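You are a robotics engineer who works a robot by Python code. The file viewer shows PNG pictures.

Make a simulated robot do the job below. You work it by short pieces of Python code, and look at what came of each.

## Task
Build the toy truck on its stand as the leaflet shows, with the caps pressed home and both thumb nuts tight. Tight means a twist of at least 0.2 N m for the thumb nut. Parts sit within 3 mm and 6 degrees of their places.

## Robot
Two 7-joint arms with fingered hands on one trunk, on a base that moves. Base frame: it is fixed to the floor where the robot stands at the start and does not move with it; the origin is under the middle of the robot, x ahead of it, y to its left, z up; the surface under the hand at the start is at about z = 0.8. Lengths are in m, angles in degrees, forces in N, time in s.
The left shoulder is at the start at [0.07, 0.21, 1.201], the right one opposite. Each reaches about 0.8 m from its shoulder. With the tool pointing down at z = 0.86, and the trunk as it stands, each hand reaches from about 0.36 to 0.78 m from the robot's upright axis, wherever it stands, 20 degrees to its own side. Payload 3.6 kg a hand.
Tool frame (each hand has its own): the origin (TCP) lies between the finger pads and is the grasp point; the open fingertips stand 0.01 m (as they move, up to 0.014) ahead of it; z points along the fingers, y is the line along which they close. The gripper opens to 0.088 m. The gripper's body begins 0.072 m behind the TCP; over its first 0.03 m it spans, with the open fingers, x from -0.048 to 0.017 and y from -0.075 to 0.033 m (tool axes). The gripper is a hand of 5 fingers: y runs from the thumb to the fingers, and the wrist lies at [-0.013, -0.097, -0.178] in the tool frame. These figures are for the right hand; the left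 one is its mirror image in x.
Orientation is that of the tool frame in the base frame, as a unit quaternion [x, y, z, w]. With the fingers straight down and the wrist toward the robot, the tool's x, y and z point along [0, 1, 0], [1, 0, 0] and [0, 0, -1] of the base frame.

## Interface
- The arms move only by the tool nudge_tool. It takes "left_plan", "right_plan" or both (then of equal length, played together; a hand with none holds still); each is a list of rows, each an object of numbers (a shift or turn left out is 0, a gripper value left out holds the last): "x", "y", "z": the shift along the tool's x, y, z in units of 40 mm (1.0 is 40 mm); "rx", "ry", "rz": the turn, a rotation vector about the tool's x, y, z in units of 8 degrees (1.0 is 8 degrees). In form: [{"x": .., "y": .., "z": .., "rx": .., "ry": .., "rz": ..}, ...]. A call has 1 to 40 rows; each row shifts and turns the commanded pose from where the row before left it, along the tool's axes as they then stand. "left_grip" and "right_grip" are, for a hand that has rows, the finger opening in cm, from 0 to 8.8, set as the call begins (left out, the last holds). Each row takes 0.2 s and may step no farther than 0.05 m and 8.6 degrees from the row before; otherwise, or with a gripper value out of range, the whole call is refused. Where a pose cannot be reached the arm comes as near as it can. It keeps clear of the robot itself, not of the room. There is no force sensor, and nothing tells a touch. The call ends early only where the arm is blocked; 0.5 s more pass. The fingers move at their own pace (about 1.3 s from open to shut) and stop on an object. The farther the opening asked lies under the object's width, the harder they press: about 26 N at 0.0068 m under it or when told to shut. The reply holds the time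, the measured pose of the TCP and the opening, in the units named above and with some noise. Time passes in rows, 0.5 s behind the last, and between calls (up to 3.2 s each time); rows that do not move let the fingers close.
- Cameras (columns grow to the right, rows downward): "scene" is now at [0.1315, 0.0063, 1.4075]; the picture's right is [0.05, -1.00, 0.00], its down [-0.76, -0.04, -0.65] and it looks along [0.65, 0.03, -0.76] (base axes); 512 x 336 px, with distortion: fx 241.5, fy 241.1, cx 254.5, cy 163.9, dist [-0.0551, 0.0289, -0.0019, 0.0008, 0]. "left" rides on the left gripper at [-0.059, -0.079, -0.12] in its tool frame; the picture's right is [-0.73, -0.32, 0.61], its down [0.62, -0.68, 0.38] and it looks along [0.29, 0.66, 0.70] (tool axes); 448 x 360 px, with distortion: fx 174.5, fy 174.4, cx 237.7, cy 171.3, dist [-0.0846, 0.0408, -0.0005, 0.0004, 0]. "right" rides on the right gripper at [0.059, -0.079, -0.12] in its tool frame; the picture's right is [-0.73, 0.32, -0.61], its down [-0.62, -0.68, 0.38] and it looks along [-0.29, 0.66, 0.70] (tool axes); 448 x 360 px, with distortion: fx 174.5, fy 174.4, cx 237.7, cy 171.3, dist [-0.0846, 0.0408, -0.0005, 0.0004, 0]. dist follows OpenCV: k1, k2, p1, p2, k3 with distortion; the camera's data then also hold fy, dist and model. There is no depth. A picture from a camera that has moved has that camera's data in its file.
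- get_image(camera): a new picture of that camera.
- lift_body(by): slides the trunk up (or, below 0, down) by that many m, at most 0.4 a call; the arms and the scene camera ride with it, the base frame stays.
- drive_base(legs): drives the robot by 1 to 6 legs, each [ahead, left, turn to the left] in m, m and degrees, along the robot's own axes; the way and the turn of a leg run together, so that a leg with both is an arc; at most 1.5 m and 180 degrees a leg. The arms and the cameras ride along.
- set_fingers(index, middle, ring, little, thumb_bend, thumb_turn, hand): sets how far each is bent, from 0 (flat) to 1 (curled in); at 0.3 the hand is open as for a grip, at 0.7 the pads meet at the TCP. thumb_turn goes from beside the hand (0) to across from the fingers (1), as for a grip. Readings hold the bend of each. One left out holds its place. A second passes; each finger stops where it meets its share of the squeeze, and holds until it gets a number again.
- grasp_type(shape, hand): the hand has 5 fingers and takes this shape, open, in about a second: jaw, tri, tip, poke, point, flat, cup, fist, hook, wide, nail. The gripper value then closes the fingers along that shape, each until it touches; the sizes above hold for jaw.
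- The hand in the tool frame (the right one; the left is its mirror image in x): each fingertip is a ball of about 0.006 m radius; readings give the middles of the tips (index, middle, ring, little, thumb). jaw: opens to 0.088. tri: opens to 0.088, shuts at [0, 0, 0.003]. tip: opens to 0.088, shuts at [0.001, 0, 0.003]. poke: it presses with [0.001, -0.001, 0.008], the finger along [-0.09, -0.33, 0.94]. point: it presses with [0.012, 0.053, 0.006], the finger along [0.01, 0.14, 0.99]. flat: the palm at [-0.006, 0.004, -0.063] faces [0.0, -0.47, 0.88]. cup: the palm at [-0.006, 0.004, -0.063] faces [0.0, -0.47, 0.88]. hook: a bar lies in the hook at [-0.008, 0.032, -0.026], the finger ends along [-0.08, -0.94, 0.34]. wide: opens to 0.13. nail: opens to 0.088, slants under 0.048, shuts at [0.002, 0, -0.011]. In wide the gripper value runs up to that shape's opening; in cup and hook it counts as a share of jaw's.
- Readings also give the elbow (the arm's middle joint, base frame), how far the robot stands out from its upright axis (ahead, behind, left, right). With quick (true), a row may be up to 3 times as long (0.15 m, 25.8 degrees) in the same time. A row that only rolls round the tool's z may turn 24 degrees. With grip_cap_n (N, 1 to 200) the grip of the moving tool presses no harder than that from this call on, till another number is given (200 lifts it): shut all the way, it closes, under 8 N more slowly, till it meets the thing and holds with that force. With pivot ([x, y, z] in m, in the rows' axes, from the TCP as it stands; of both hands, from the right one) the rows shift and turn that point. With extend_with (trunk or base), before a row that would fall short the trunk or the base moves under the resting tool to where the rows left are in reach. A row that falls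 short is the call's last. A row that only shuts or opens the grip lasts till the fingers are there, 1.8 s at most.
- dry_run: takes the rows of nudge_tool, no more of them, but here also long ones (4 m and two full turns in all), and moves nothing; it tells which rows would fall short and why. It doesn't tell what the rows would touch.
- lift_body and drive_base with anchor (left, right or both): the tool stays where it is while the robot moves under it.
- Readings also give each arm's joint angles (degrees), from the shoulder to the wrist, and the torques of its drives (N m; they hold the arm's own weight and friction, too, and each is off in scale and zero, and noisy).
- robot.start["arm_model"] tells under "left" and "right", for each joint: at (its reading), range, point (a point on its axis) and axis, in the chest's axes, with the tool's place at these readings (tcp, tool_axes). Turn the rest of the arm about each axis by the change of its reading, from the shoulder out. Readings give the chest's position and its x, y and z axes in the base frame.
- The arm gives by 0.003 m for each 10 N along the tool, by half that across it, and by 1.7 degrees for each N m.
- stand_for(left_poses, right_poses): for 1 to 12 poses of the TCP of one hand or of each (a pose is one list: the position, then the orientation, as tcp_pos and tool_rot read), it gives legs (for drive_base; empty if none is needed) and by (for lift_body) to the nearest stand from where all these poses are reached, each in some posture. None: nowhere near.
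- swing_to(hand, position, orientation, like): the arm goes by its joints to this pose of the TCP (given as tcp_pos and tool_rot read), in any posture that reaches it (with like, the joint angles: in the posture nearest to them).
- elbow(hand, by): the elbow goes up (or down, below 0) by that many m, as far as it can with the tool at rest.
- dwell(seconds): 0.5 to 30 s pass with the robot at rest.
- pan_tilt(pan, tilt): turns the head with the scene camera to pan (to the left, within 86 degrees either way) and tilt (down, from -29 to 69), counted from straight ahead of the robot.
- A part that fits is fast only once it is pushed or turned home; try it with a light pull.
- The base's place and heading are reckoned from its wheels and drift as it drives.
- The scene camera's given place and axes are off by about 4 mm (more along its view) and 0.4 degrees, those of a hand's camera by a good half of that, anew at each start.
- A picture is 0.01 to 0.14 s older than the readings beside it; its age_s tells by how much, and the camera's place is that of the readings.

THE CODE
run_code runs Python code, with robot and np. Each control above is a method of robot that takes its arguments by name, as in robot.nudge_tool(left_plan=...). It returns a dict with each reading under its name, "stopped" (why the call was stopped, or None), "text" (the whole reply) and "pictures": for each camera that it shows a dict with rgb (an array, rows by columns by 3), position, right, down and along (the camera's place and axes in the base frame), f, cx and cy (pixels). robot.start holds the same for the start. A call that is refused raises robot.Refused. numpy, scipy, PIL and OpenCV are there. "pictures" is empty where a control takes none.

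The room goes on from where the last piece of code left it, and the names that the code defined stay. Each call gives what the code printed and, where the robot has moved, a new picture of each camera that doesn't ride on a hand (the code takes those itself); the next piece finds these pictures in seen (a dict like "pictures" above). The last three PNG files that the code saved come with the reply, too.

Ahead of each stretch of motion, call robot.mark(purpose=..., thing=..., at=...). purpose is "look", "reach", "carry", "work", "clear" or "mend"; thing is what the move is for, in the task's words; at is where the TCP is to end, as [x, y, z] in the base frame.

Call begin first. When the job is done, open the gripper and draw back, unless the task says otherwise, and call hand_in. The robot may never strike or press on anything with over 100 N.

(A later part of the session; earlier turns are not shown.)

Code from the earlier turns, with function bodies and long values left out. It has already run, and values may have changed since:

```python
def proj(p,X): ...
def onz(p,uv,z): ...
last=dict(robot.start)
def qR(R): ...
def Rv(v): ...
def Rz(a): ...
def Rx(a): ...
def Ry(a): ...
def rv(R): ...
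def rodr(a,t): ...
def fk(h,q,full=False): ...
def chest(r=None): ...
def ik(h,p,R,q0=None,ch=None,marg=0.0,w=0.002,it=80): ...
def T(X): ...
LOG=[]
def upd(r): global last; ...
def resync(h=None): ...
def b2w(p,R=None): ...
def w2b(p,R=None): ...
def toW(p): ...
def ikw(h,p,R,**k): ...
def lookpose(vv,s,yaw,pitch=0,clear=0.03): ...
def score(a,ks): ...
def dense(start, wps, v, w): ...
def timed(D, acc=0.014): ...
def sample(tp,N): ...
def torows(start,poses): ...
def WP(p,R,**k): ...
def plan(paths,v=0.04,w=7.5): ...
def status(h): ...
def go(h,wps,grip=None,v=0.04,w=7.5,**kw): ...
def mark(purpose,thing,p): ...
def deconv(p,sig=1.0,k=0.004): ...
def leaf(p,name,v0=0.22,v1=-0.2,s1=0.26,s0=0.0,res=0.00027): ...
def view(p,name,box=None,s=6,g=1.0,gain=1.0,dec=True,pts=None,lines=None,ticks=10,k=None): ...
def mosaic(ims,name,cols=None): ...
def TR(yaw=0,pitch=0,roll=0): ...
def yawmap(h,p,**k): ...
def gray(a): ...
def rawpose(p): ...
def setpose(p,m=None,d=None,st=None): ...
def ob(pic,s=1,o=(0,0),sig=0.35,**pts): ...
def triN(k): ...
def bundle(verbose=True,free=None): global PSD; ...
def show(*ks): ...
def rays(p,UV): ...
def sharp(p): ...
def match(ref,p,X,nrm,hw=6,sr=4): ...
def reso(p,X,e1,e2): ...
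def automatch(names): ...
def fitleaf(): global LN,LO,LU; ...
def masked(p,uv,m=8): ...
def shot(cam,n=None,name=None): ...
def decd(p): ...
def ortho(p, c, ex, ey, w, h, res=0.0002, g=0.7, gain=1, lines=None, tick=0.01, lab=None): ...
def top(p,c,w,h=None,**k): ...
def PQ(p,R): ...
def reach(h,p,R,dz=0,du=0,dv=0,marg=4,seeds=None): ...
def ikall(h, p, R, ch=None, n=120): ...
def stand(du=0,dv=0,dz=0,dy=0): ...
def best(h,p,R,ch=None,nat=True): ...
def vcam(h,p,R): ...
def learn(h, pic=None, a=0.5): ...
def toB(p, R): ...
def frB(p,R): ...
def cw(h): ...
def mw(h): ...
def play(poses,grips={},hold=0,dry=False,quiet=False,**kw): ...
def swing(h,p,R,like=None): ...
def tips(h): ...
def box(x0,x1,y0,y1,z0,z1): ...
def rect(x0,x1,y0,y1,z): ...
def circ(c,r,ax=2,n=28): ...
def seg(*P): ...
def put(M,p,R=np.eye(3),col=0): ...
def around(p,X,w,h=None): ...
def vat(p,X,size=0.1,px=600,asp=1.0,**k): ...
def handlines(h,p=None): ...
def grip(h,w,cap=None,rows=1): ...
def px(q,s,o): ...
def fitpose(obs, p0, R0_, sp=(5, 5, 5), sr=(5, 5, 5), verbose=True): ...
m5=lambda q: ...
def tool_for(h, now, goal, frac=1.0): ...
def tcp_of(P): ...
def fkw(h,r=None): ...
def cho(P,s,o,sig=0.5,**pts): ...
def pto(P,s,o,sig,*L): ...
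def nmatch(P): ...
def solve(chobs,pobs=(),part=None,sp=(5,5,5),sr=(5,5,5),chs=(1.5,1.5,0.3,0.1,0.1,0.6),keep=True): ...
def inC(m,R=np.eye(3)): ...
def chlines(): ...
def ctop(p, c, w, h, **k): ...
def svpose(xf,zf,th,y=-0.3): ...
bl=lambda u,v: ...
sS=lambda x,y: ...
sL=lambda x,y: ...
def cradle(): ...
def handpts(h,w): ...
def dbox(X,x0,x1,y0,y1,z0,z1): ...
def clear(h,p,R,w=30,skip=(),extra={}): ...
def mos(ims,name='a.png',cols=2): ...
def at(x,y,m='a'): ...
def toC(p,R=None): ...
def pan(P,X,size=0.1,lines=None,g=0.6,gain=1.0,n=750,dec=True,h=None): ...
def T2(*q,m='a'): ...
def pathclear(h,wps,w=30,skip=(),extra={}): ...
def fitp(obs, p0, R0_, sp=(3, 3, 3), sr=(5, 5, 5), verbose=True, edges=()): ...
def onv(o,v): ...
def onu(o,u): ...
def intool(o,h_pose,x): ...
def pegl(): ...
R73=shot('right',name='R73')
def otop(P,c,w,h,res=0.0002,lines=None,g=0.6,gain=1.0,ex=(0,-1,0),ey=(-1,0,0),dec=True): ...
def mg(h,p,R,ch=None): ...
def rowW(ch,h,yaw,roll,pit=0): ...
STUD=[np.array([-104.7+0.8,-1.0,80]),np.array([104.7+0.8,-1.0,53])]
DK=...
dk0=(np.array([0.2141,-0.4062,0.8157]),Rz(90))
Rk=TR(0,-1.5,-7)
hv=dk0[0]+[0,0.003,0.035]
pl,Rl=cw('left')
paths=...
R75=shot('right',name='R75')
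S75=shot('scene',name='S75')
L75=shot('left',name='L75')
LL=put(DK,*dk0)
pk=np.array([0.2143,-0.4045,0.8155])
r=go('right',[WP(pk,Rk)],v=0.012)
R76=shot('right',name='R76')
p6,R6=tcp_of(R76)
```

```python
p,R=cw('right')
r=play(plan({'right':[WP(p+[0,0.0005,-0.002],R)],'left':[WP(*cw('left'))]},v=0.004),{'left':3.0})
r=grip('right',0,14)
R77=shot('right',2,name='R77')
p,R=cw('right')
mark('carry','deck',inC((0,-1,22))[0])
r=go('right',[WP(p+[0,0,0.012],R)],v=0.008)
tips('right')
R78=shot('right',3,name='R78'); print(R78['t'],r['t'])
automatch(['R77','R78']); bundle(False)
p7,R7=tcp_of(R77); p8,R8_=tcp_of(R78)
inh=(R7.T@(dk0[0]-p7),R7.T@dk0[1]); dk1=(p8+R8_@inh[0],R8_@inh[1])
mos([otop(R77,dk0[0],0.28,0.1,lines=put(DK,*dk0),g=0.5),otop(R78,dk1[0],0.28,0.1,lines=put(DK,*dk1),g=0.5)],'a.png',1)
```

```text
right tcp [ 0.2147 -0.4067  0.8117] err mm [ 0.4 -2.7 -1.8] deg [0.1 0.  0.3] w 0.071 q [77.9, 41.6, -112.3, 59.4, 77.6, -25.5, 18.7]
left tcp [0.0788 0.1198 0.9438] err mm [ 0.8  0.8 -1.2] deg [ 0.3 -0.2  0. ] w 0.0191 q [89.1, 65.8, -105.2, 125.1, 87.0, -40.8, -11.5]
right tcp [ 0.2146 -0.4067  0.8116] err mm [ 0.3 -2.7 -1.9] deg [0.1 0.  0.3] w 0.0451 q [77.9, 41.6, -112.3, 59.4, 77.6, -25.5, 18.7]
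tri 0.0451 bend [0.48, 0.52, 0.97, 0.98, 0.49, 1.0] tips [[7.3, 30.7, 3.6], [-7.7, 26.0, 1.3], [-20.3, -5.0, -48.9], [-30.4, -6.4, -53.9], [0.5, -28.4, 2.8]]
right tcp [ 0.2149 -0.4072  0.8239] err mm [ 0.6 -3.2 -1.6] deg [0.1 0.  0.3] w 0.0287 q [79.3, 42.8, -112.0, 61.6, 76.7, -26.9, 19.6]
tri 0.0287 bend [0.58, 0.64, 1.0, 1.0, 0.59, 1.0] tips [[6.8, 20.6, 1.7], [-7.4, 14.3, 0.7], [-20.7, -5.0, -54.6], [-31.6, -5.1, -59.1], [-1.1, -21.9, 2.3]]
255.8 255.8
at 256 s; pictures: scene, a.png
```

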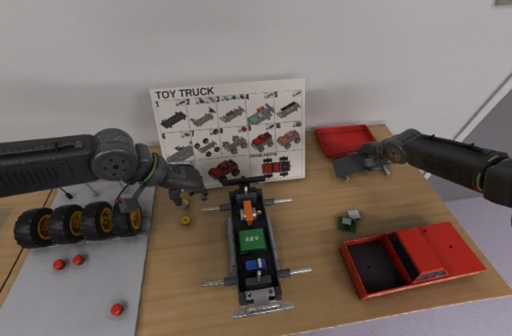

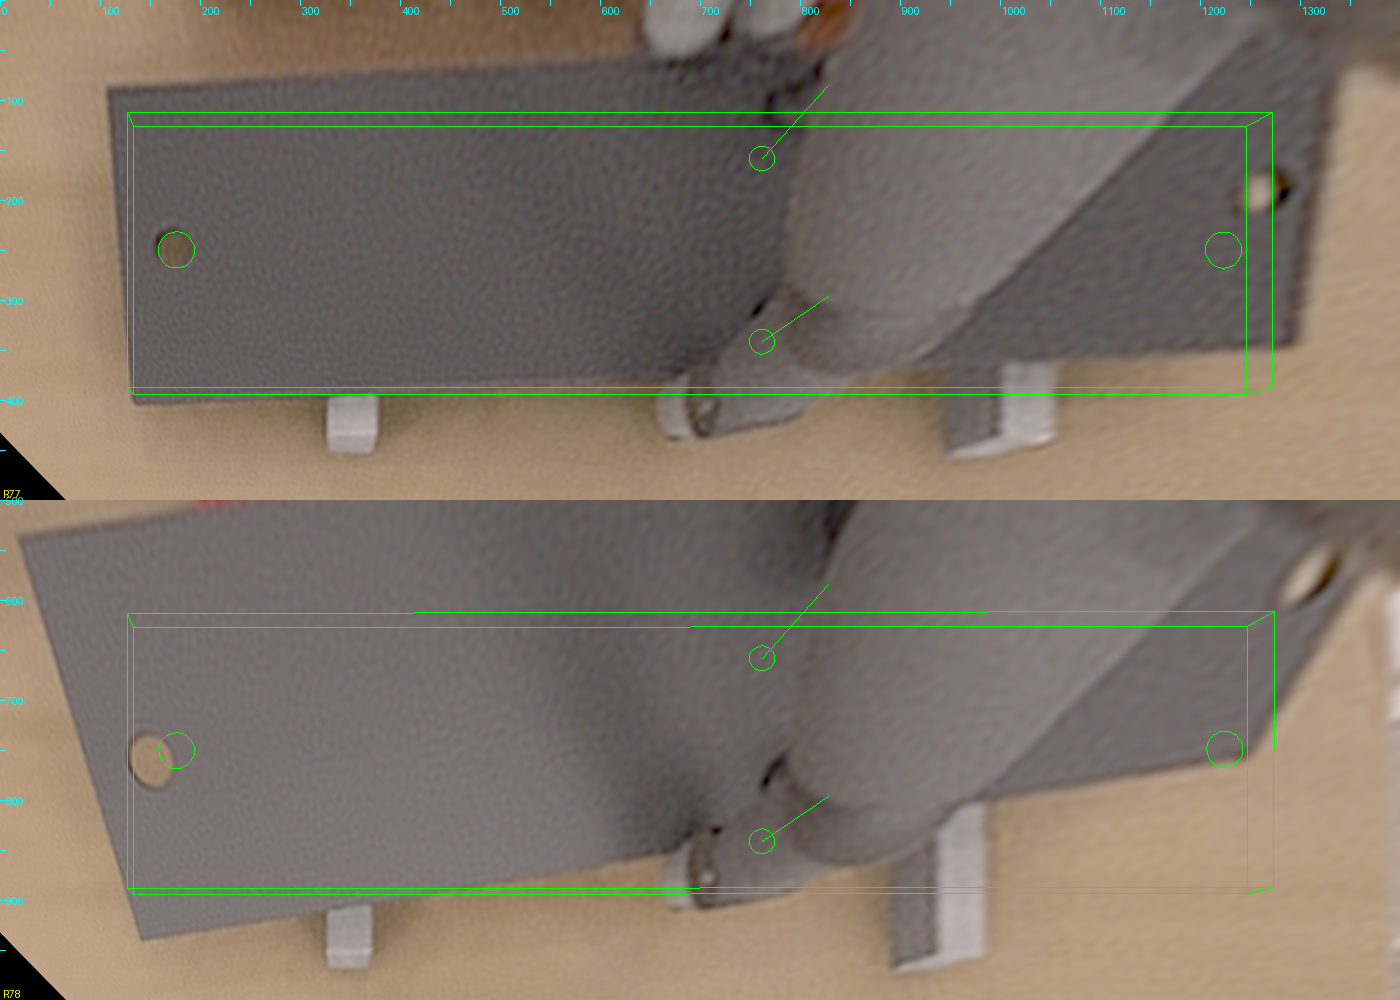

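```python
S78=shot('scene',3,name='S78'); automatch(['S78']); bundle(False)
X=p8+[0,0,0.01]
mos([pan(R78,X,0.26,g=0.55),pan(S78,X,0.28,g=0.6),pan(R78,X,0.11,g=0.55),pan(R77,X,0.11,g=0.55)])
print(S78['t'])
```

```text
255.8
at 256 s; pictures: a.png
```

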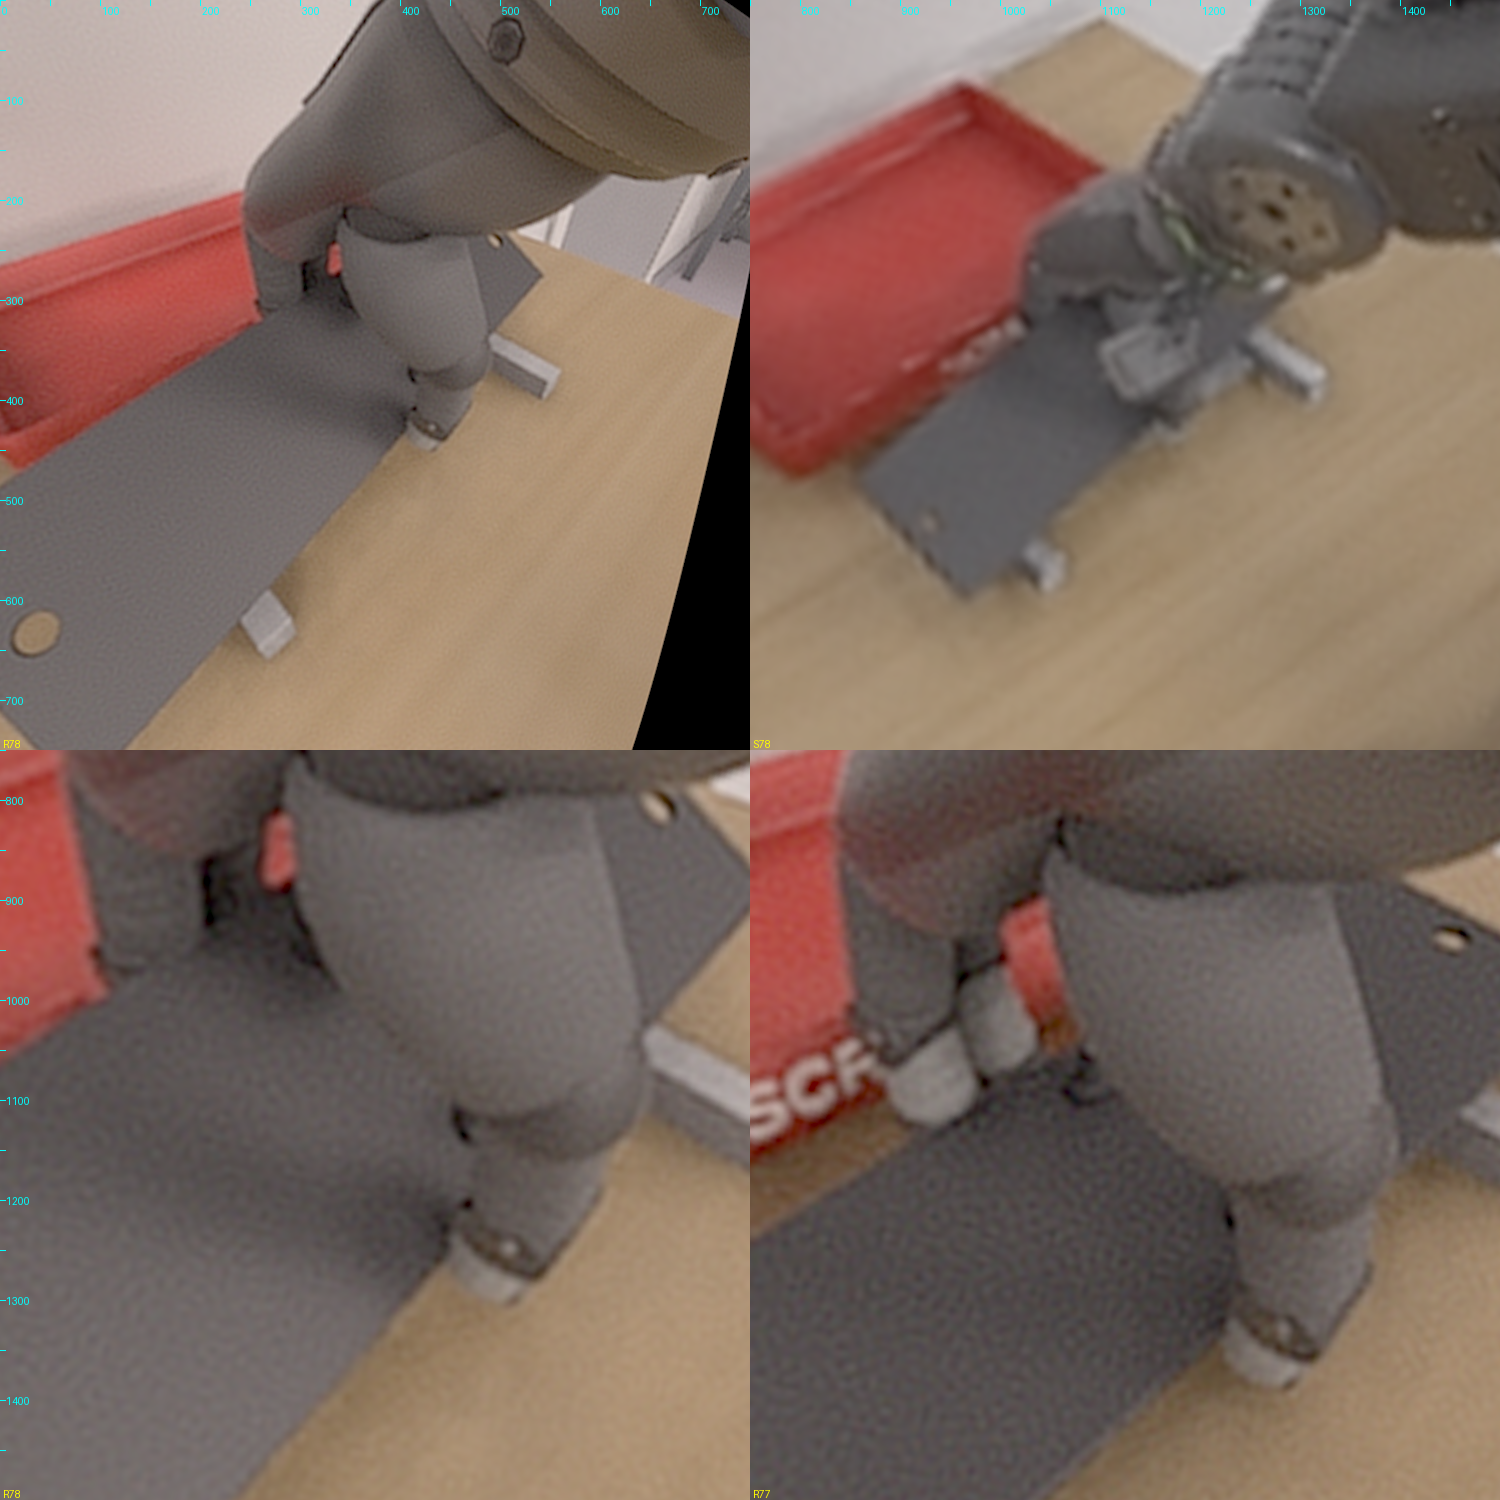

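```python
DK=box(-114.5,114.5,-27.8,27.8,-3,0)+circ((-104.7,0,0),3.8)+circ((104.7,0,0),3.8)+sum([circ((-12.4,s*18.3,0),2.5)+seg((-12.4,s*18.3,0),(-12.4,s*18.3,12)) for s in (-1,1)],[])
g0=(dk1[0]+[0,0,0.012],Ry(-25)@dk1[1])
dk2=fitp([((104.7,0,-1),at(36,634)),((-104.7,0,-1),at(494,240)),((-114.5,27.8,-1),at(543,275)),((114.5,-27.8,0),at(857,483),0.6),((114.5,27.8,-2),at(965,598),0.6),((104.7,0,-1),at(930,522))],*g0,sp=(10,10,10),sr=(20,20,20),
 edges=[((-114,27.8,-2),(114,27.8,-2),at(130,748)),((-114,27.8,-2),(114,27.8,-2),at(405,427)),((-114,-27.8,0),(114,-27.8,0),at(0,487)),((-114,-27.8,0),(114,-27.8,0),at(255,321))])
print(dk2)
inh=(R8_.T@(dk2[0]-p8),R8_.T@dk2[1]); print(inh[0]*1000,inh[1])
for s in (-1,1):
    print('edge in tool',np.round((inh[0]+inh[1]@np.array([0,s*0.0278,-0.0015]))*1000,1),' near corner z',dk2[0]+dk2[1]@np.array([s*0.07,0.0278,-0.003]))
LL=put(DK,*dk2)
mos([pan(R78,X,0.26,LL,g=0.55),pan(S78,X,0.28,LL,g=0.6)],'b.png')
Rlev=Rz(0)@inh[1].T
for z_ in (0.96,0.895):
    pt=np.array([0.008,-0.005,z_])-Rlev@inh[0]; print(pt,best('right',pt,Rlev),best('right',pt,Rlev,stand(-0.09,0.02,0,10)))
```

```text
d [ 3.8  1.4  3.8  2.3 -6.4 10.3] sd [0.3 0.2 0.3 0.2 1.2 0.1] res [-0.8 -0.3  0.7  0.5  0.9 -2.   1.9 -1.1  1.7  0.1  2.2 -0.4 -2.4  1.2  0.2  2.5]
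(array([ 0.2183, -0.405 ,  0.8439]), array([[-0.1791, -0.8409, -0.5108],
       [ 0.9834, -0.1384, -0.1171],
       [ 0.0278, -0.5233,  0.8517]]))
[ -0.7278   3.1328 -19.5541] [[ 0.9743 -0.067  -0.2151]
 [-0.1749 -0.8269 -0.5344]
 [-0.142   0.5583 -0.8174]]
edge in tool [  1.5  26.9 -33.8]  near corner z [ 0.209  -0.4774  0.8249]
edge in tool [ -2.3 -19.1  -2.8]  near corner z [ 0.1839 -0.3397  0.8288]
[0.0065 0.0085 0.9455] (15, [119, 1, -131, 106, 129, -55, 157], [-0.06, -0.21, 1.34]) (16, [113, 17, -131, 96, 123, -65, 151], [-0.1, -0.22, 1.3])
[0.0065 0.0085 0.8805] (12, [109, -1, -134, 103, 120, -51, 160], [-0.04, -0.21, 1.28]) (18, [102, 16, -129, 92, 114, -63, 153], [-0.09, -0.22, 1.25])
at 256 s; pictures: b.png
```

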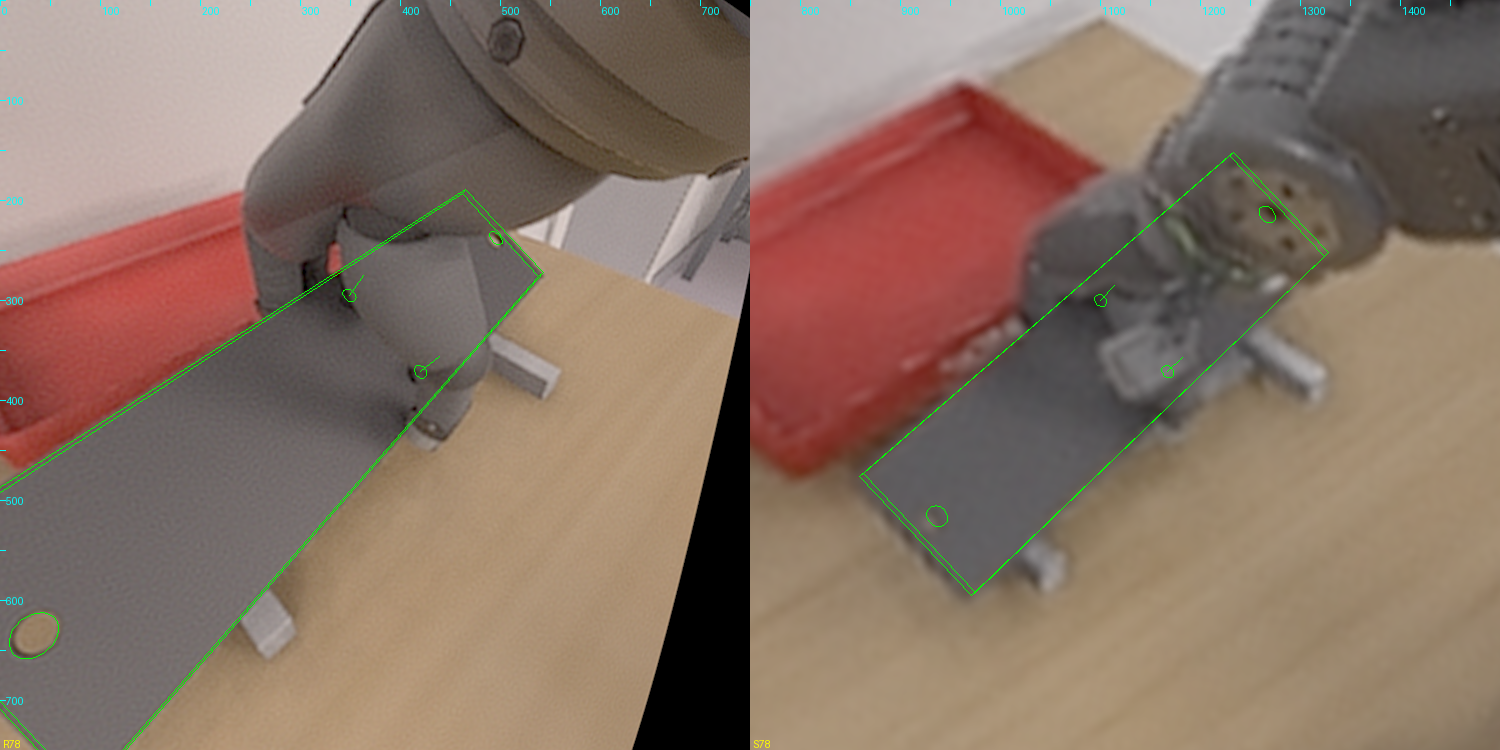

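```python
for pos,yaw in [((0.078,0.119,0.945),-80),((0.03,0.13,0.955),-85),((0.0,0.14,0.96),-90),((-0.02,0.15,0.96),-80),((-0.04,0.14,0.96),-75)]:
    V_=vcam('left',np.array(pos),TR(yaw)); V_['cam']='left'
    o=[]
    for q in (STUD[0],STUD[0]*[1,1,0.25],STUD[1],STUD[1]*[1,1,0.4]):
        X=inC(q)[0]; uv=proj(V_,X).ravel(); o.append((np.round(uv).tolist(),bool(np.any(masked(V_,uv))),round(float(np.linalg.norm(X-V_['position'])),2)))
    print(pos,yaw,mg('left',pos,TR(yaw)),mg('left',pos,TR(yaw),stand(-0.09,0.02,0,10)),o)
# studs from unoccluded pictures
XF=inC((-104,-1,55))[0]; XR=inC((105.5,-1,38))[0]
mos([pan(P,X_,0.09,put(seg(q,q*[1,1,0]+[0,0,19.3])+circ(q,3),*inC((0,0,0)),col=1),n=480) for X_,q in ((XF,STUD[0]),(XR,STUD[1])) for P in (L75,S75,R73)],'a.png',3)
```

```text
(0.078, 0.119, 0.945) -80 19 40 [([361.0, -3.0], True, 0.24), ([364.0, 56.0], False, 0.28), ([214.0, 142.0], False, 0.26), ([228.0, 152.0], True, 0.28)]
(0.03, 0.13, 0.955) -85 10 38 [([295.0, 51.0], False, 0.25), ([311.0, 88.0], False, 0.28), ([192.0, 164.0], True, 0.3), ([206.0, 171.0], True, 0.31)]
(0.0, 0.14, 0.96) -90 5 34 [([262.0, 75.0], False, 0.26), ([282.0, 104.0], False, 0.3), ([179.0, 179.0], True, 0.32), ([193.0, 185.0], True, 0.34)]
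(-0.02, 0.15, 0.96) -80 -2 24 [([267.0, 73.0], False, 0.26), ([287.0, 103.0], False, 0.29), ([180.0, 164.0], True, 0.34), ([194.0, 171.0], True, 0.36)]
(-0.04, 0.14, 0.96) -75 -8 18 [([266.0, 83.0], False, 0.24), ([286.0, 112.0], False, 0.28), ([178.0, 165.0], True, 0.35), ([191.0, 171.0], True, 0.36)]
at 256 s; pictures: a.png
```

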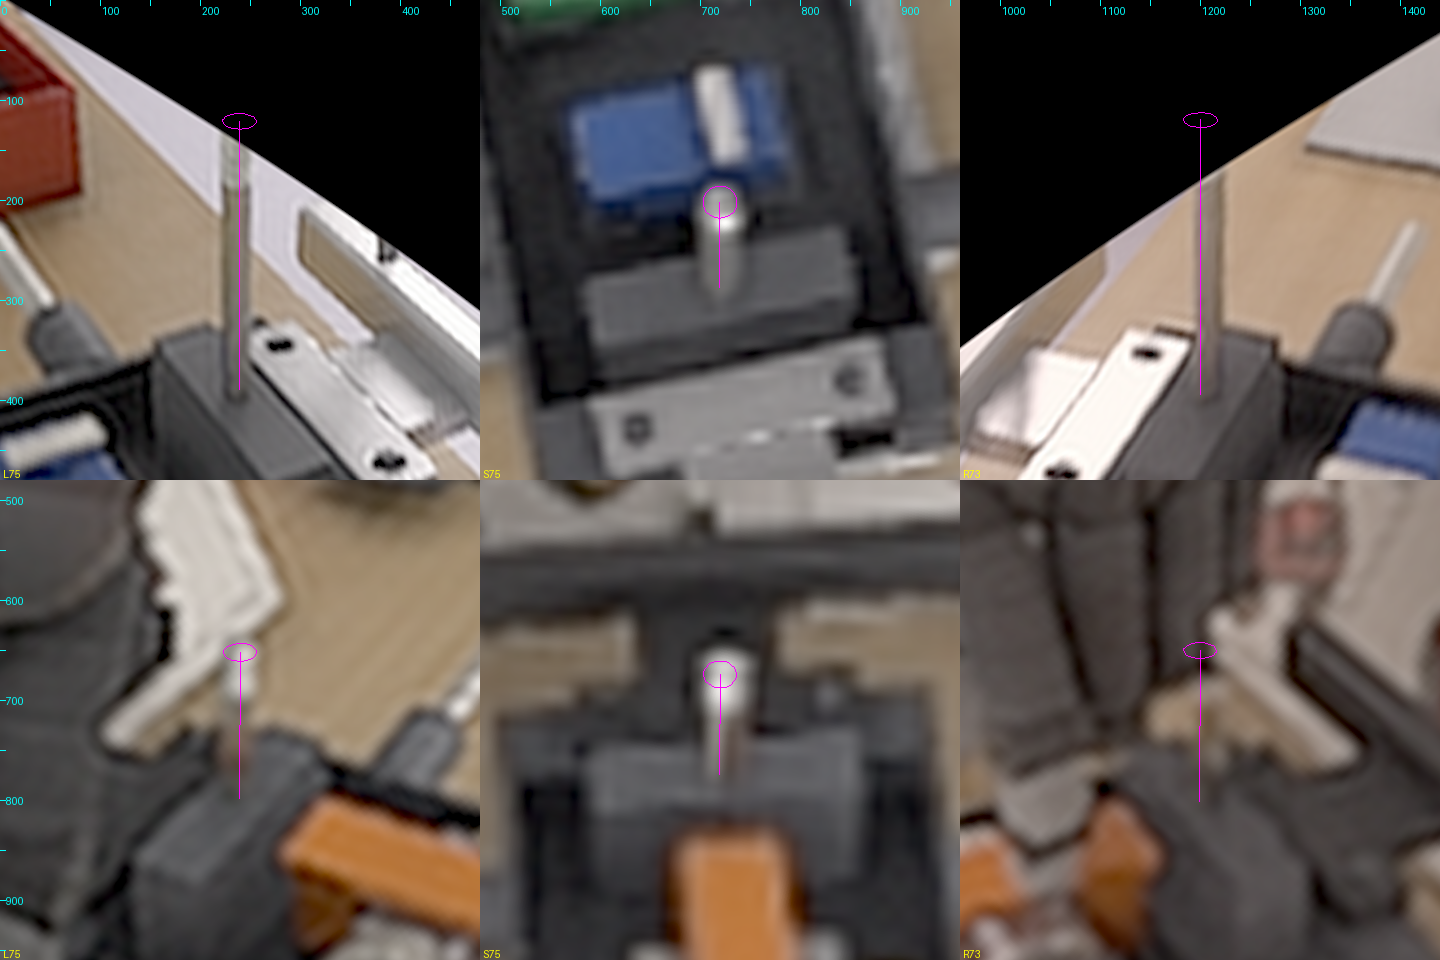

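```python
STUD=[np.array([-102.8,-1.0,80]),np.array([106.7,-1.5,54])]
def toolP(h,part,inh,ref=None):
    # commanded tool pose for a part pose, with the present visual-to-commanded offset
    Rt=part[1]@inh[1].T; pt=part[0]-Rt@inh[0]
    return pt+OFF[h],Rt
OFF={'right':cw('right')[0]-p8,'left':np.zeros(3)}; print(OFF)
half=Rv(0.5*rv(Rz(97)@dk2[1].T))@dk2[1]
d1=(np.array([0.213,-0.40,0.895]),half); d2=(np.array([0.17,-0.31,0.965]),Rz(66))
path=[WP(*toolP('right',d1,inh)),WP(*toolP('right',d2,inh))]
for d in (d1,d2): print(best('right',*toolP('right',d,inh)))
r=go('right',path,dry=True,v=0.03)
```

```text
{'right': array([-0.0003,  0.0027,  0.001 ]), 'left': array([0., 0., 0.])}
(31, [88, 36, -115, 57, 89, -50, 10], [-0.11, -0.38, 1.18])
(10, [107, 25, -134, 66, 109, -71, 48], [-0.08, -0.33, 1.26])
9 rows: every row is in reach
at 256 s; pictures: scene
```

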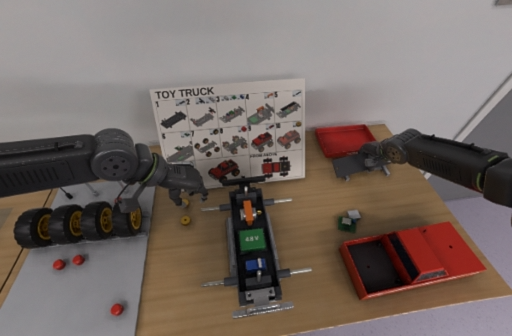

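```python
r=go('right',path,v=0.03)
tips('right')
R79=shot('right',3,name='R79'); S79=shot('scene',3,name='S79'); print(r['t'],S79['t'])
automatch(['R79','S79']); bundle(False)
p9,R9_=tcp_of(R79); dk3=(p9+R9_@inh[0],R9_@inh[1]); LL=put(DK,*dk3)
mos([pan(R79,dk3[0],0.26,LL,g=0.55),pan(S79,dk3[0],0.28,LL,g=0.6)])
```

```text
right tcp [ 0.1579 -0.3066  0.9514] err mm [ 1.2 -3.4 -0.1] deg [ 0.2 -0.1  0.3] w 0.0071 q [100.8, 30.5, -120.9, 67.4, 97.9, -77.3, 49.7]
tri 0.0071 bend [0.68, 0.69, 1.0, 1.0, 0.68, 1.0] tips [[7.1, 9.4, 2.3], [-7.2, 7.7, 3.1], [-21.3, -4.1, -55.1], [-31.6, -5.1, -59.1], [2.3, -2.7, -1.2]]
258.1 258.1
at 258 s; pictures: scene, a.png
```

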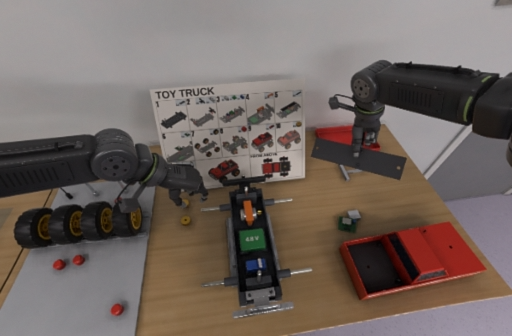

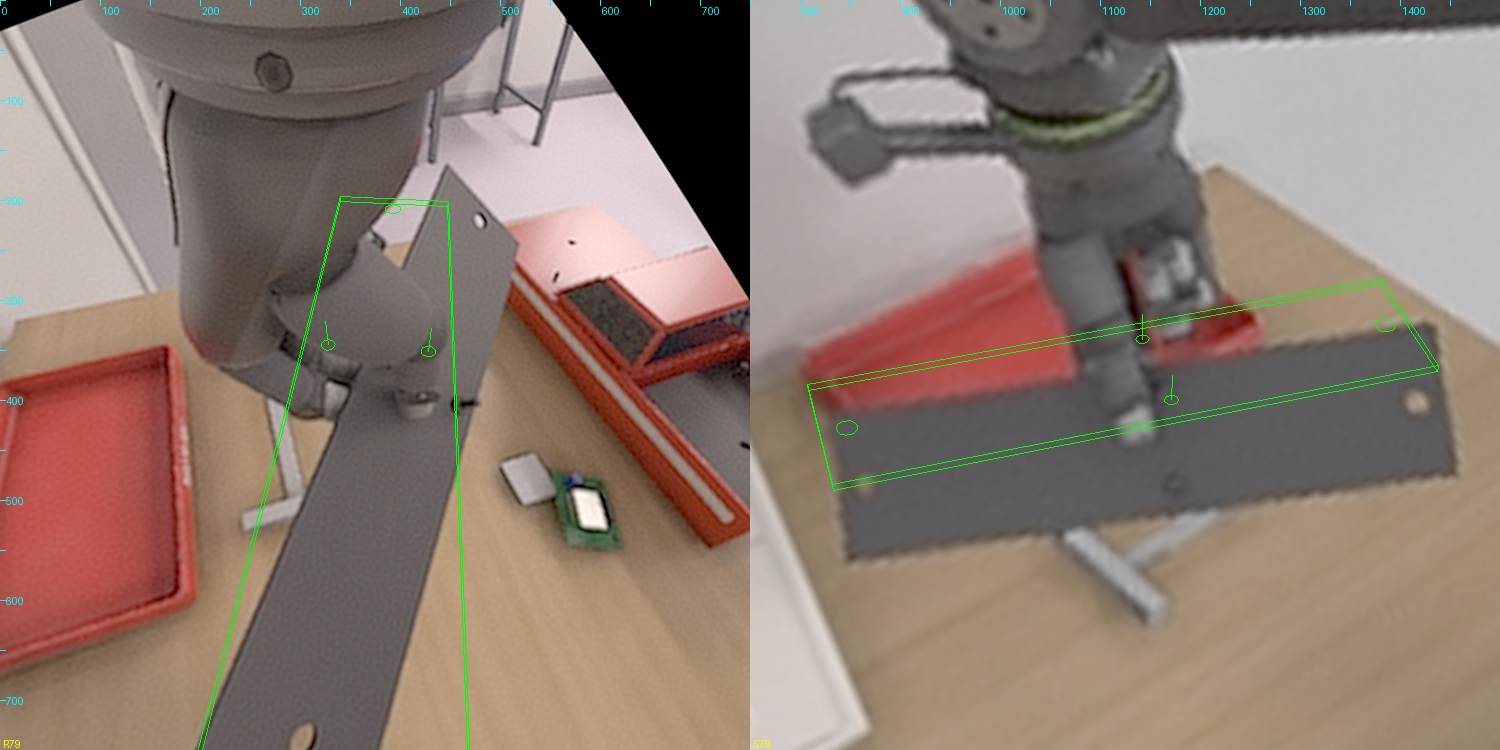

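```python
g0=(dk3[0]+[-0.015,0,-0.02],Rz(66)@Rx(-40))
dk3=fitp([((104.7,0,-1),at(303,738)),((-104.7,0,-1),at(480,218)),((-114.5,27.8,-1),at(518,241)),((-114.5,-27.8,0),at(446,166)),((114.5,-27.8,0),at(838,410),0.6),((114.5,27.8,-1),at(847,560),0.5),((-114.5,27.8,-1),at(1457,473)),((-114.5,-27.8,0),at(1437,323)),((104.7,0,-1),at(866,486)),((-104.7,0,-1),at(1416,402))],*g0,sp=(20,20,20),sr=(30,30,30),
 edges=[((-114,27.8,-1),(114,27.8,-1),at(384,748)),((-114,-27.8,0),(114,-27.8,0),at(200,748)),((-114,-27.8,0),(114,-27.8,0),at(338,425))])
print(dk3)
inh=(R9_.T@(dk3[0]-p9),R9_.T@dk3[1]); print(inh[0]*1000,inh[1])
def inpart(inh,m): return inh[1].T@(np.array(m,float)-inh[0]*1000)
for t in last['right_fingertips']: print('tip in deck',np.round(inpart(inh,np.array(t)*1000),1))
for nm,m in dict(PIPi=(7,24,-24),PIPm=(-7,24,-24),MCPi=(10,25,-58),MCPl=(-34,22,-62),ringPIP=(-22,20,-32),wrist=(-13,-97,-178),cam=(59,-79,-120),back=(-10,10,-100)).items(): print(nm,np.round(inpart(inh,m),1))
LL=put(DK,*dk3)
mos([pan(R79,dk3[0],0.26,LL,g=0.55),pan(S79,dk3[0],0.28,LL,g=0.6)],'b.png')
Rlev=Rz(0)@inh[1].T
for z_ in (0.96,0.895):
    pt=np.array([0.008,-0.005,z_])-Rlev@inh[0]; print(pt,best('right',pt,Rlev),best('right',pt,Rlev,stand(-0.09,0.02,0,10)))
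```

```text
d [ -0.1   6.2   1.5  -8.    6.1 -14.7] sd [0.2 0.2 0.4 0.3 0.5 0.1] res [-0.4  1.1 -1.3 -1.4 -1.1  1.2  0.1  0.2 -1.  -0.1  0.9 -0.8  0.7 -1.2 -1.2 -1.1  1.1 -1.9  1.5 -0.6 -1.1  0.9 -0.8]
(array([ 0.1545, -0.303 ,  0.9478]), array([[ 0.6155, -0.6755, -0.406 ],
       [ 0.7689,  0.4014,  0.4977],
       [-0.1732, -0.6185,  0.7665]]))
[ 1.7309 -0.338   4.7099] [[ 0.9811  0.1734  0.0858]
 [ 0.1399 -0.3293 -0.9338]
 [-0.1337  0.9282 -0.3473]]
tip in deck [ 7.  -4.5 -7.8]
tip in deck [-7.4 -5.7 -7.7]
tip in deck [-15.1 -58.3  22.3]
tip in deck [-24.8 -63.4  23.8]
tip in deck [ 1.  -4.6  4.3]
PIPi [ 12.4 -33.7 -12.3]
PIPm [ -1.3 -36.2 -13.5]
MCPi [ 20.  -65.1  -1.2]
MCPl [-23.  -75.5  -0.8]
ringPIP [-15.5 -44.9  -8.3]
wrist [  -3.5 -140.3  152.5]
cam [ 61.9 -79.9 121.7]
back [   3.9 -102.6   25.7]
[ 0.007  -0.0098  0.9612] (24, [101, 37, -120, 120, 107, -36, 134], [-0.11, -0.38, 1.24]) (34, [95, 49, -113, 108, 113, -46, 121], [-0.17, -0.36, 1.21])
[ 0.007  -0.0098  0.8962] (29, [85, 38, -114, 115, 95, -38, 135], [-0.11, -0.38, 1.17]) (37, [82, 47, -107, 103, 106, -44, 119], [-0.17, -0.35, 1.16])
at 258 s; pictures: b.png
```

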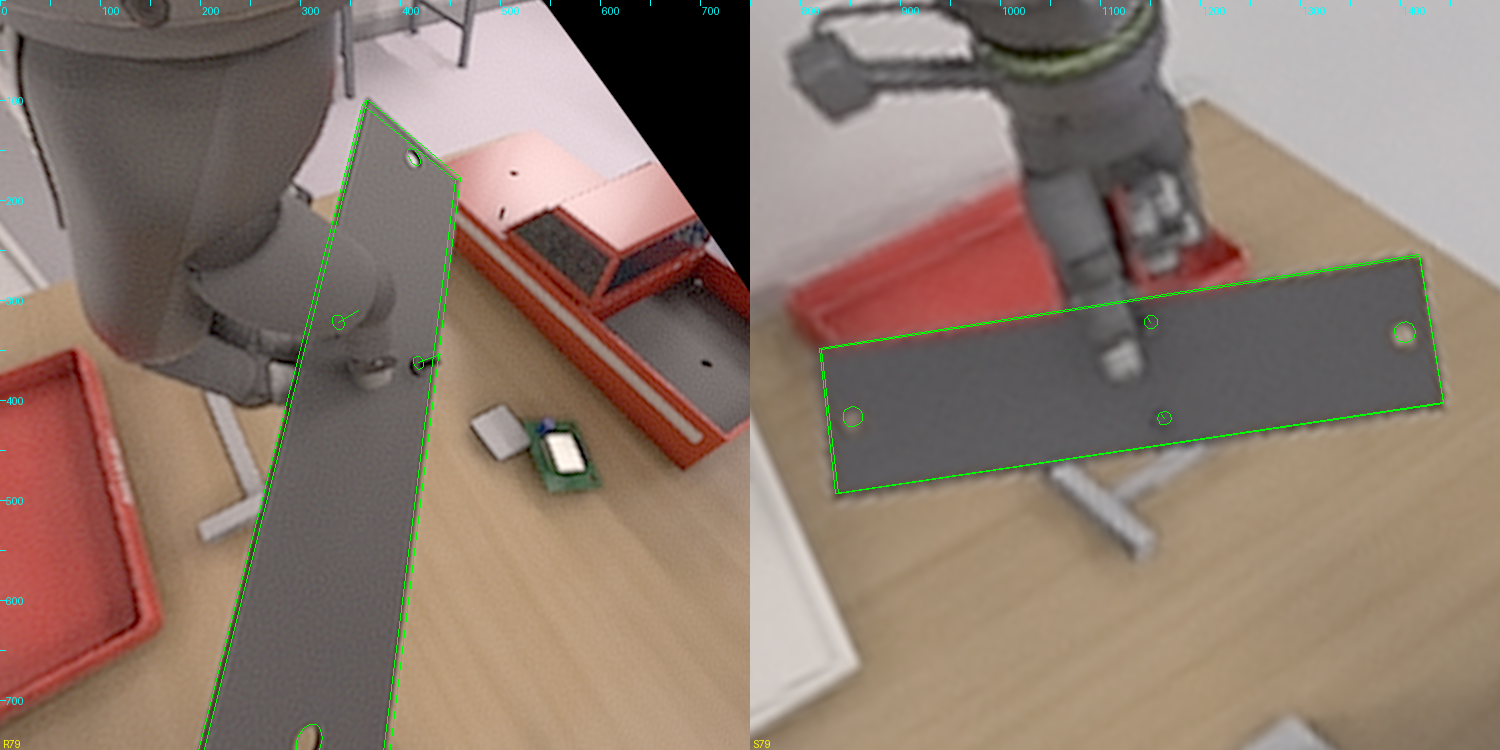

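```python
OFF['right']=cw('right')[0]-p9; print(OFF)
ctr=(STUD[0]+STUD[1])/2; yawS=np.degrees(np.arctan2(*(STUD[1]-STUD[0])[[1,0]]))
hov=inC((ctr[0],ctr[1],93),Rz(yawS))
mid=(np.array([0.10,-0.19,0.98]),Rv(0.5*rv(hov[1]@dk3[1].T))@dk3[1])
path=[WP(*toolP('right',mid,inh)),WP(*toolP('right',(hov[0]+[0.003,-0.02,0.012],hov[1]),inh)),WP(*toolP('right',hov,inh),v=0.012)]
print(best('right',*toolP('right',mid,inh)))
r=go('right',path,dry=True,v=0.03,w=6)
```

```text
{'right': array([ 0.0001,  0.0019, -0.0003]), 'left': array([0., 0., 0.])}
(14, [112, 33, -130, 87, 126, -67, 76], [-0.11, -0.37, 1.29])
15 rows: every row is in reach
at 258 s; pictures: scene
```

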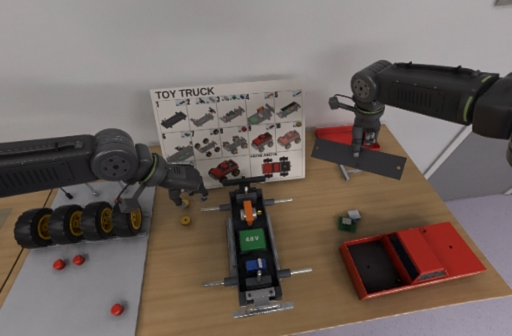

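```python
r=play(plan({'right':path,'left':[WP(np.array([0.045,0.135,0.958]),TR(-82))]},v=0.03,w=6),{})
tips('right')
R80=shot('right',name='R80'); S80=shot('scene',name='S80'); L80=shot('left',name='L80'); print(r['t'],L80['t'])
automatch(['R80','S80','L80']); bundle(False)
p0_,R0_=tcp_of(R80); dk4=(p0_+R0_@inh[0],R0_@inh[1]); print(toC(dk4[0]),rv(dk4[1]))
def studl(): return sum([put(seg(q,q*[1,1,0]+[0,0,19.3])+circ(q,3),*inC((0,0,0)),col=1) for q in STUD],[])
LL=put(DK,*dk4)+studl()
XF=inC(STUD[0]+[0,0,3])[0]; XR=inC(STUD[1]+[0,0,20])[0]
mos([pan(P,X_,0.09,LL,n=480) for X_ in (XF,XR) for P in (L80,S80,R80)],'a.png',3)
```

```text
right tcp [ 0.0088 -0.0118  0.9629] err mm [-0.6 -3.8 -0.2] deg [-0.2  0.2  0. ] w 0.0072 q [101.6, 37.8, -120.9, 120.5, 107.1, -36.2, 134.1]
left tcp [0.0453 0.1356 0.9586] err mm [0.3 0.6 0.6] deg [0.1 0.  0.1] w 0.0265 q [90.0, 71.8, -104.4, 132.4, 87.5, -43.0, -12.4]
tri 0.0072 bend [0.68, 0.69, 1.0, 1.0, 0.68, 1.0] tips [[7.1, 9.4, 2.3], [-7.2, 7.7, 3.1], [-21.3, -4.1, -55.1], [-31.6, -5.1, -59.1], [2.3, -2.7, -1.2]]
262.1 262.1
[ 1.2002 -2.8423 93.268 ] [-0.1203  0.2241  0.0191]
at 262 s; pictures: scene, a.png
```

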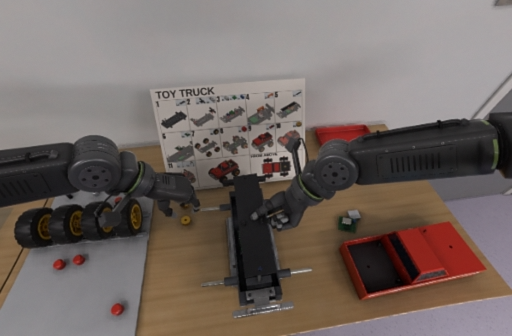

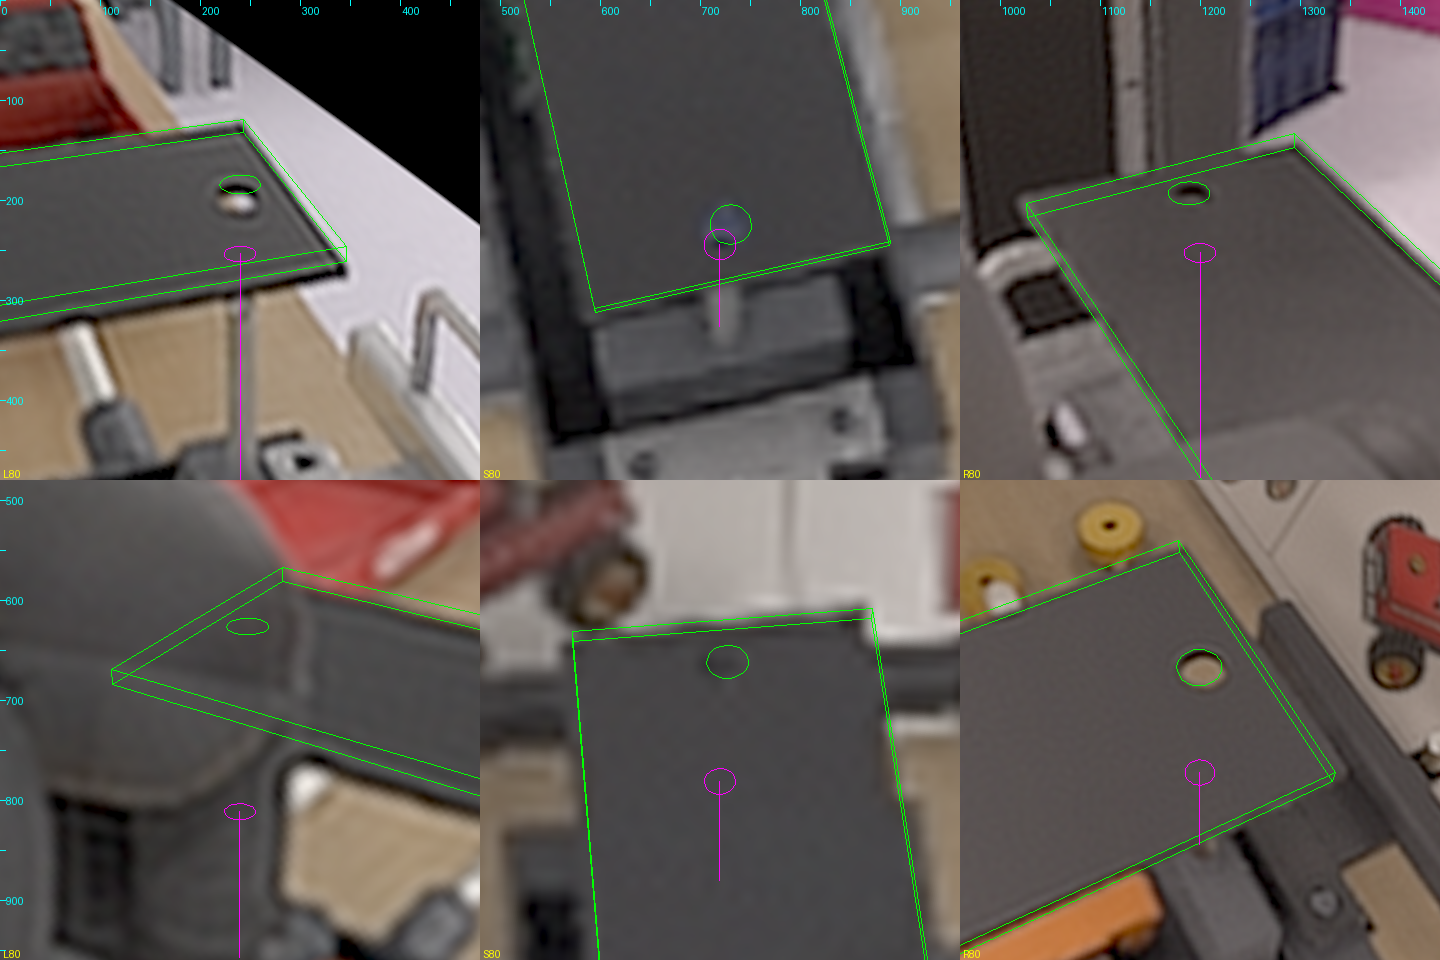

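```python
dk4=fitp([((-104.7,0,-0.7),at(238,199),0.3),((-114.5,27.8,-3),at(346,275),0.5),((-114.5,-27.8,0),at(243,131),0.5),
((-104.7,0,-1),at(726,227),0.3),((-114.5,27.8,0),at(596,310),0.5),((-114.5,-27.8,0),at(889,243),0.5),((114.5,27.8,0),at(574,638),0.6),((114.5,-27.8,0),at(868,616),0.6),
((-104.7,0,0),at(1189,195),0.3),((-114.5,-27.8,0),at(1027,205),0.5),((-114.5,27.8,0),at(1294,140),0.5),((104.7,0,-0.5),at(1201,669),0.3),((114.5,27.8,0),at(1178,544),0.4),((114.5,-27.8,0),at(1337,772),0.4)],*dk4)
q,Rq_=toC(*dk4); print(q,rv(Rq_))
for s in (-1,1): print(q+Rq_@np.array([s*104.7,0,-3]))
inh=(R0_.T@(dk4[0]-p0_),R0_.T@dk4[1])
# stud positions from the same pictures
for z_ in (30,50,68):
    pass
oL=at(243,330); oS=at(724,310)
def vline(o1,o2):
    A=[];b=[]
    for P,uv in (o1,o2):
        d=rays(P,np.array([uv]))[0]; n=np.array([-d[1],d[0]]); n/=np.linalg.norm(n); A.append(n); b.append(n@P['position'][:2])
    return np.linalg.solve(A,b)
print('front stud',toC(np.r_[vline(oL,oS),0.9]), 'rear', toC(np.r_[onz(*at(1205,850),inC((0,0,19.3))[0][2])]))
```

```text
d [ 0.2  0.3 -1.1 -0.8 -0.2 -0. ] sd [0.2 0.2 0.2 0.4 0.2 0.1] res [ 0.4 -2.6 -0.8 -0.8 -0.9 -2.2  0.9  0.3 -0.7 -0.1 -0.1 -0.2 -0.4 -0.6  0.4 -1.  -1.7 -3.1 -1.  -1.5 -0.9 -0.9  0.9  0.5 -0.9 -0.9 -0.1  0.9]
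[ 1.4503 -2.5782 92.2138] [-0.9069 -0.0261 -0.0318]
[-103.2483   -2.5679   89.166 ]
[106.1516  -2.6835  89.2623]
front stud [-103.6219   -1.6778   30.7151] rear [107.0793  -3.425   19.3233]
at 262 s; pictures: none, as the robot has not moved
```

```python
def dkshot(tag):
    global Lx,Sx,Rx_,dkx
    Rx_=shot('right',4,name='R'+tag); Sx=shot('scene',4,name='S'+tag); Lx=shot('left',4,name='L'+tag)
    automatch(['R'+tag,'S'+tag,'L'+tag]); bundle(False)
    p_,R_=tcp_of(Rx_); dkx=(p_+R_@inh[0],R_@inh[1]); q,Rq_=toC(*dkx); print(np.round(q,1),np.round(rv(Rq_),2),[np.round(q+Rq_@np.array([s*104.7,0,-3]),1) for s in (-1,1)])
    LL=put(DK,*dkx)+studl()
    XF=dkx[0]+dkx[1]@np.array([-0.1047,0,0]); XR=dkx[0]+dkx[1]@np.array([0.1047,0,-0.008])
    mos([pan(P,X_,0.08,LL,n=480) for X_ in (XF,XR) for P in (Lx,Sx,Rx_)],'a.png',3)
p,R=cw('right')
r=go('right',[WP(p+[-0.0005,0.0011,-0.004],Rx(0.9)@R),WP(p+[-0.0005,0.0011,-0.016],Rx(0.9)@R)],v=0.004)
dkshot('81')
```

```text
right tcp [ 0.0076 -0.0109  0.9467] err mm [-1.4 -4.  -0.4] deg [-0.1  0.1  0.1] w 0.0068 q [99.0, 37.9, -121.5, 119.5, 105.7, -34.3, 132.7]
[ 1.2 -2.  75.9] [ 0.16 -0.13 -0.06] [array([-103.5,   -1.9,   72.7]), array([105.9,  -2.1,  73.2])]
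at 264 s; pictures: scene, a.png
```

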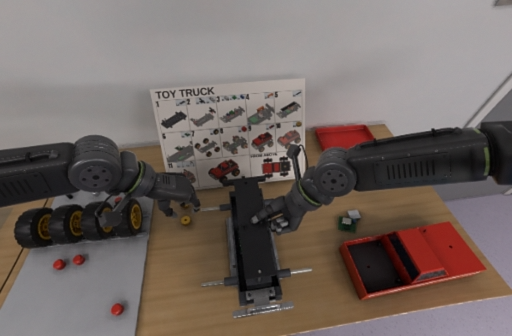

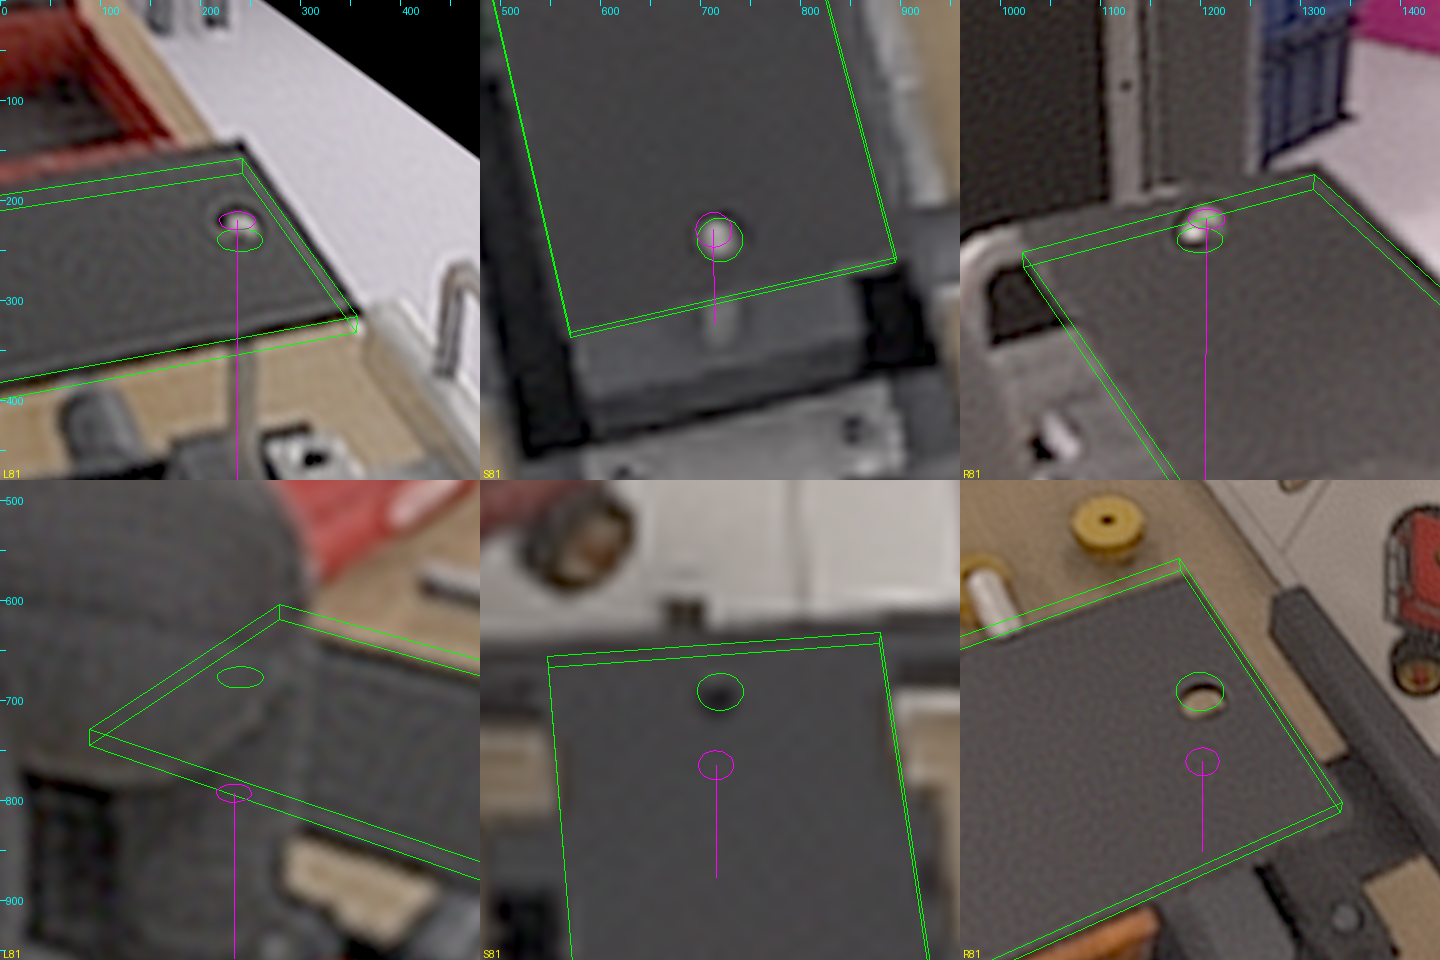

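```python
p,R=cw('right')
r=go('right',[WP(p+[-0.0009,0.0003,-0.001],R),WP(p+[-0.0009,0.0003,-0.010],R)],v=0.004)
dkshot('82')
```

```text
right tcp [ 0.0077 -0.0091  0.937 ] err mm [-0.4 -2.5 -0.1] deg [-0.1  0.1  0.1] w 0.007 q [97.7, 37.2, -122.1, 118.9, 104.3, -33.2, 133.0]
[ 0.5 -0.2 65.5] [ 0.17 -0.14 -0.09] [array([-104.2,    0. ,   62.3]), array([105.2,  -0.3,  62.8])]
at 265 s; pictures: scene, a.png
```

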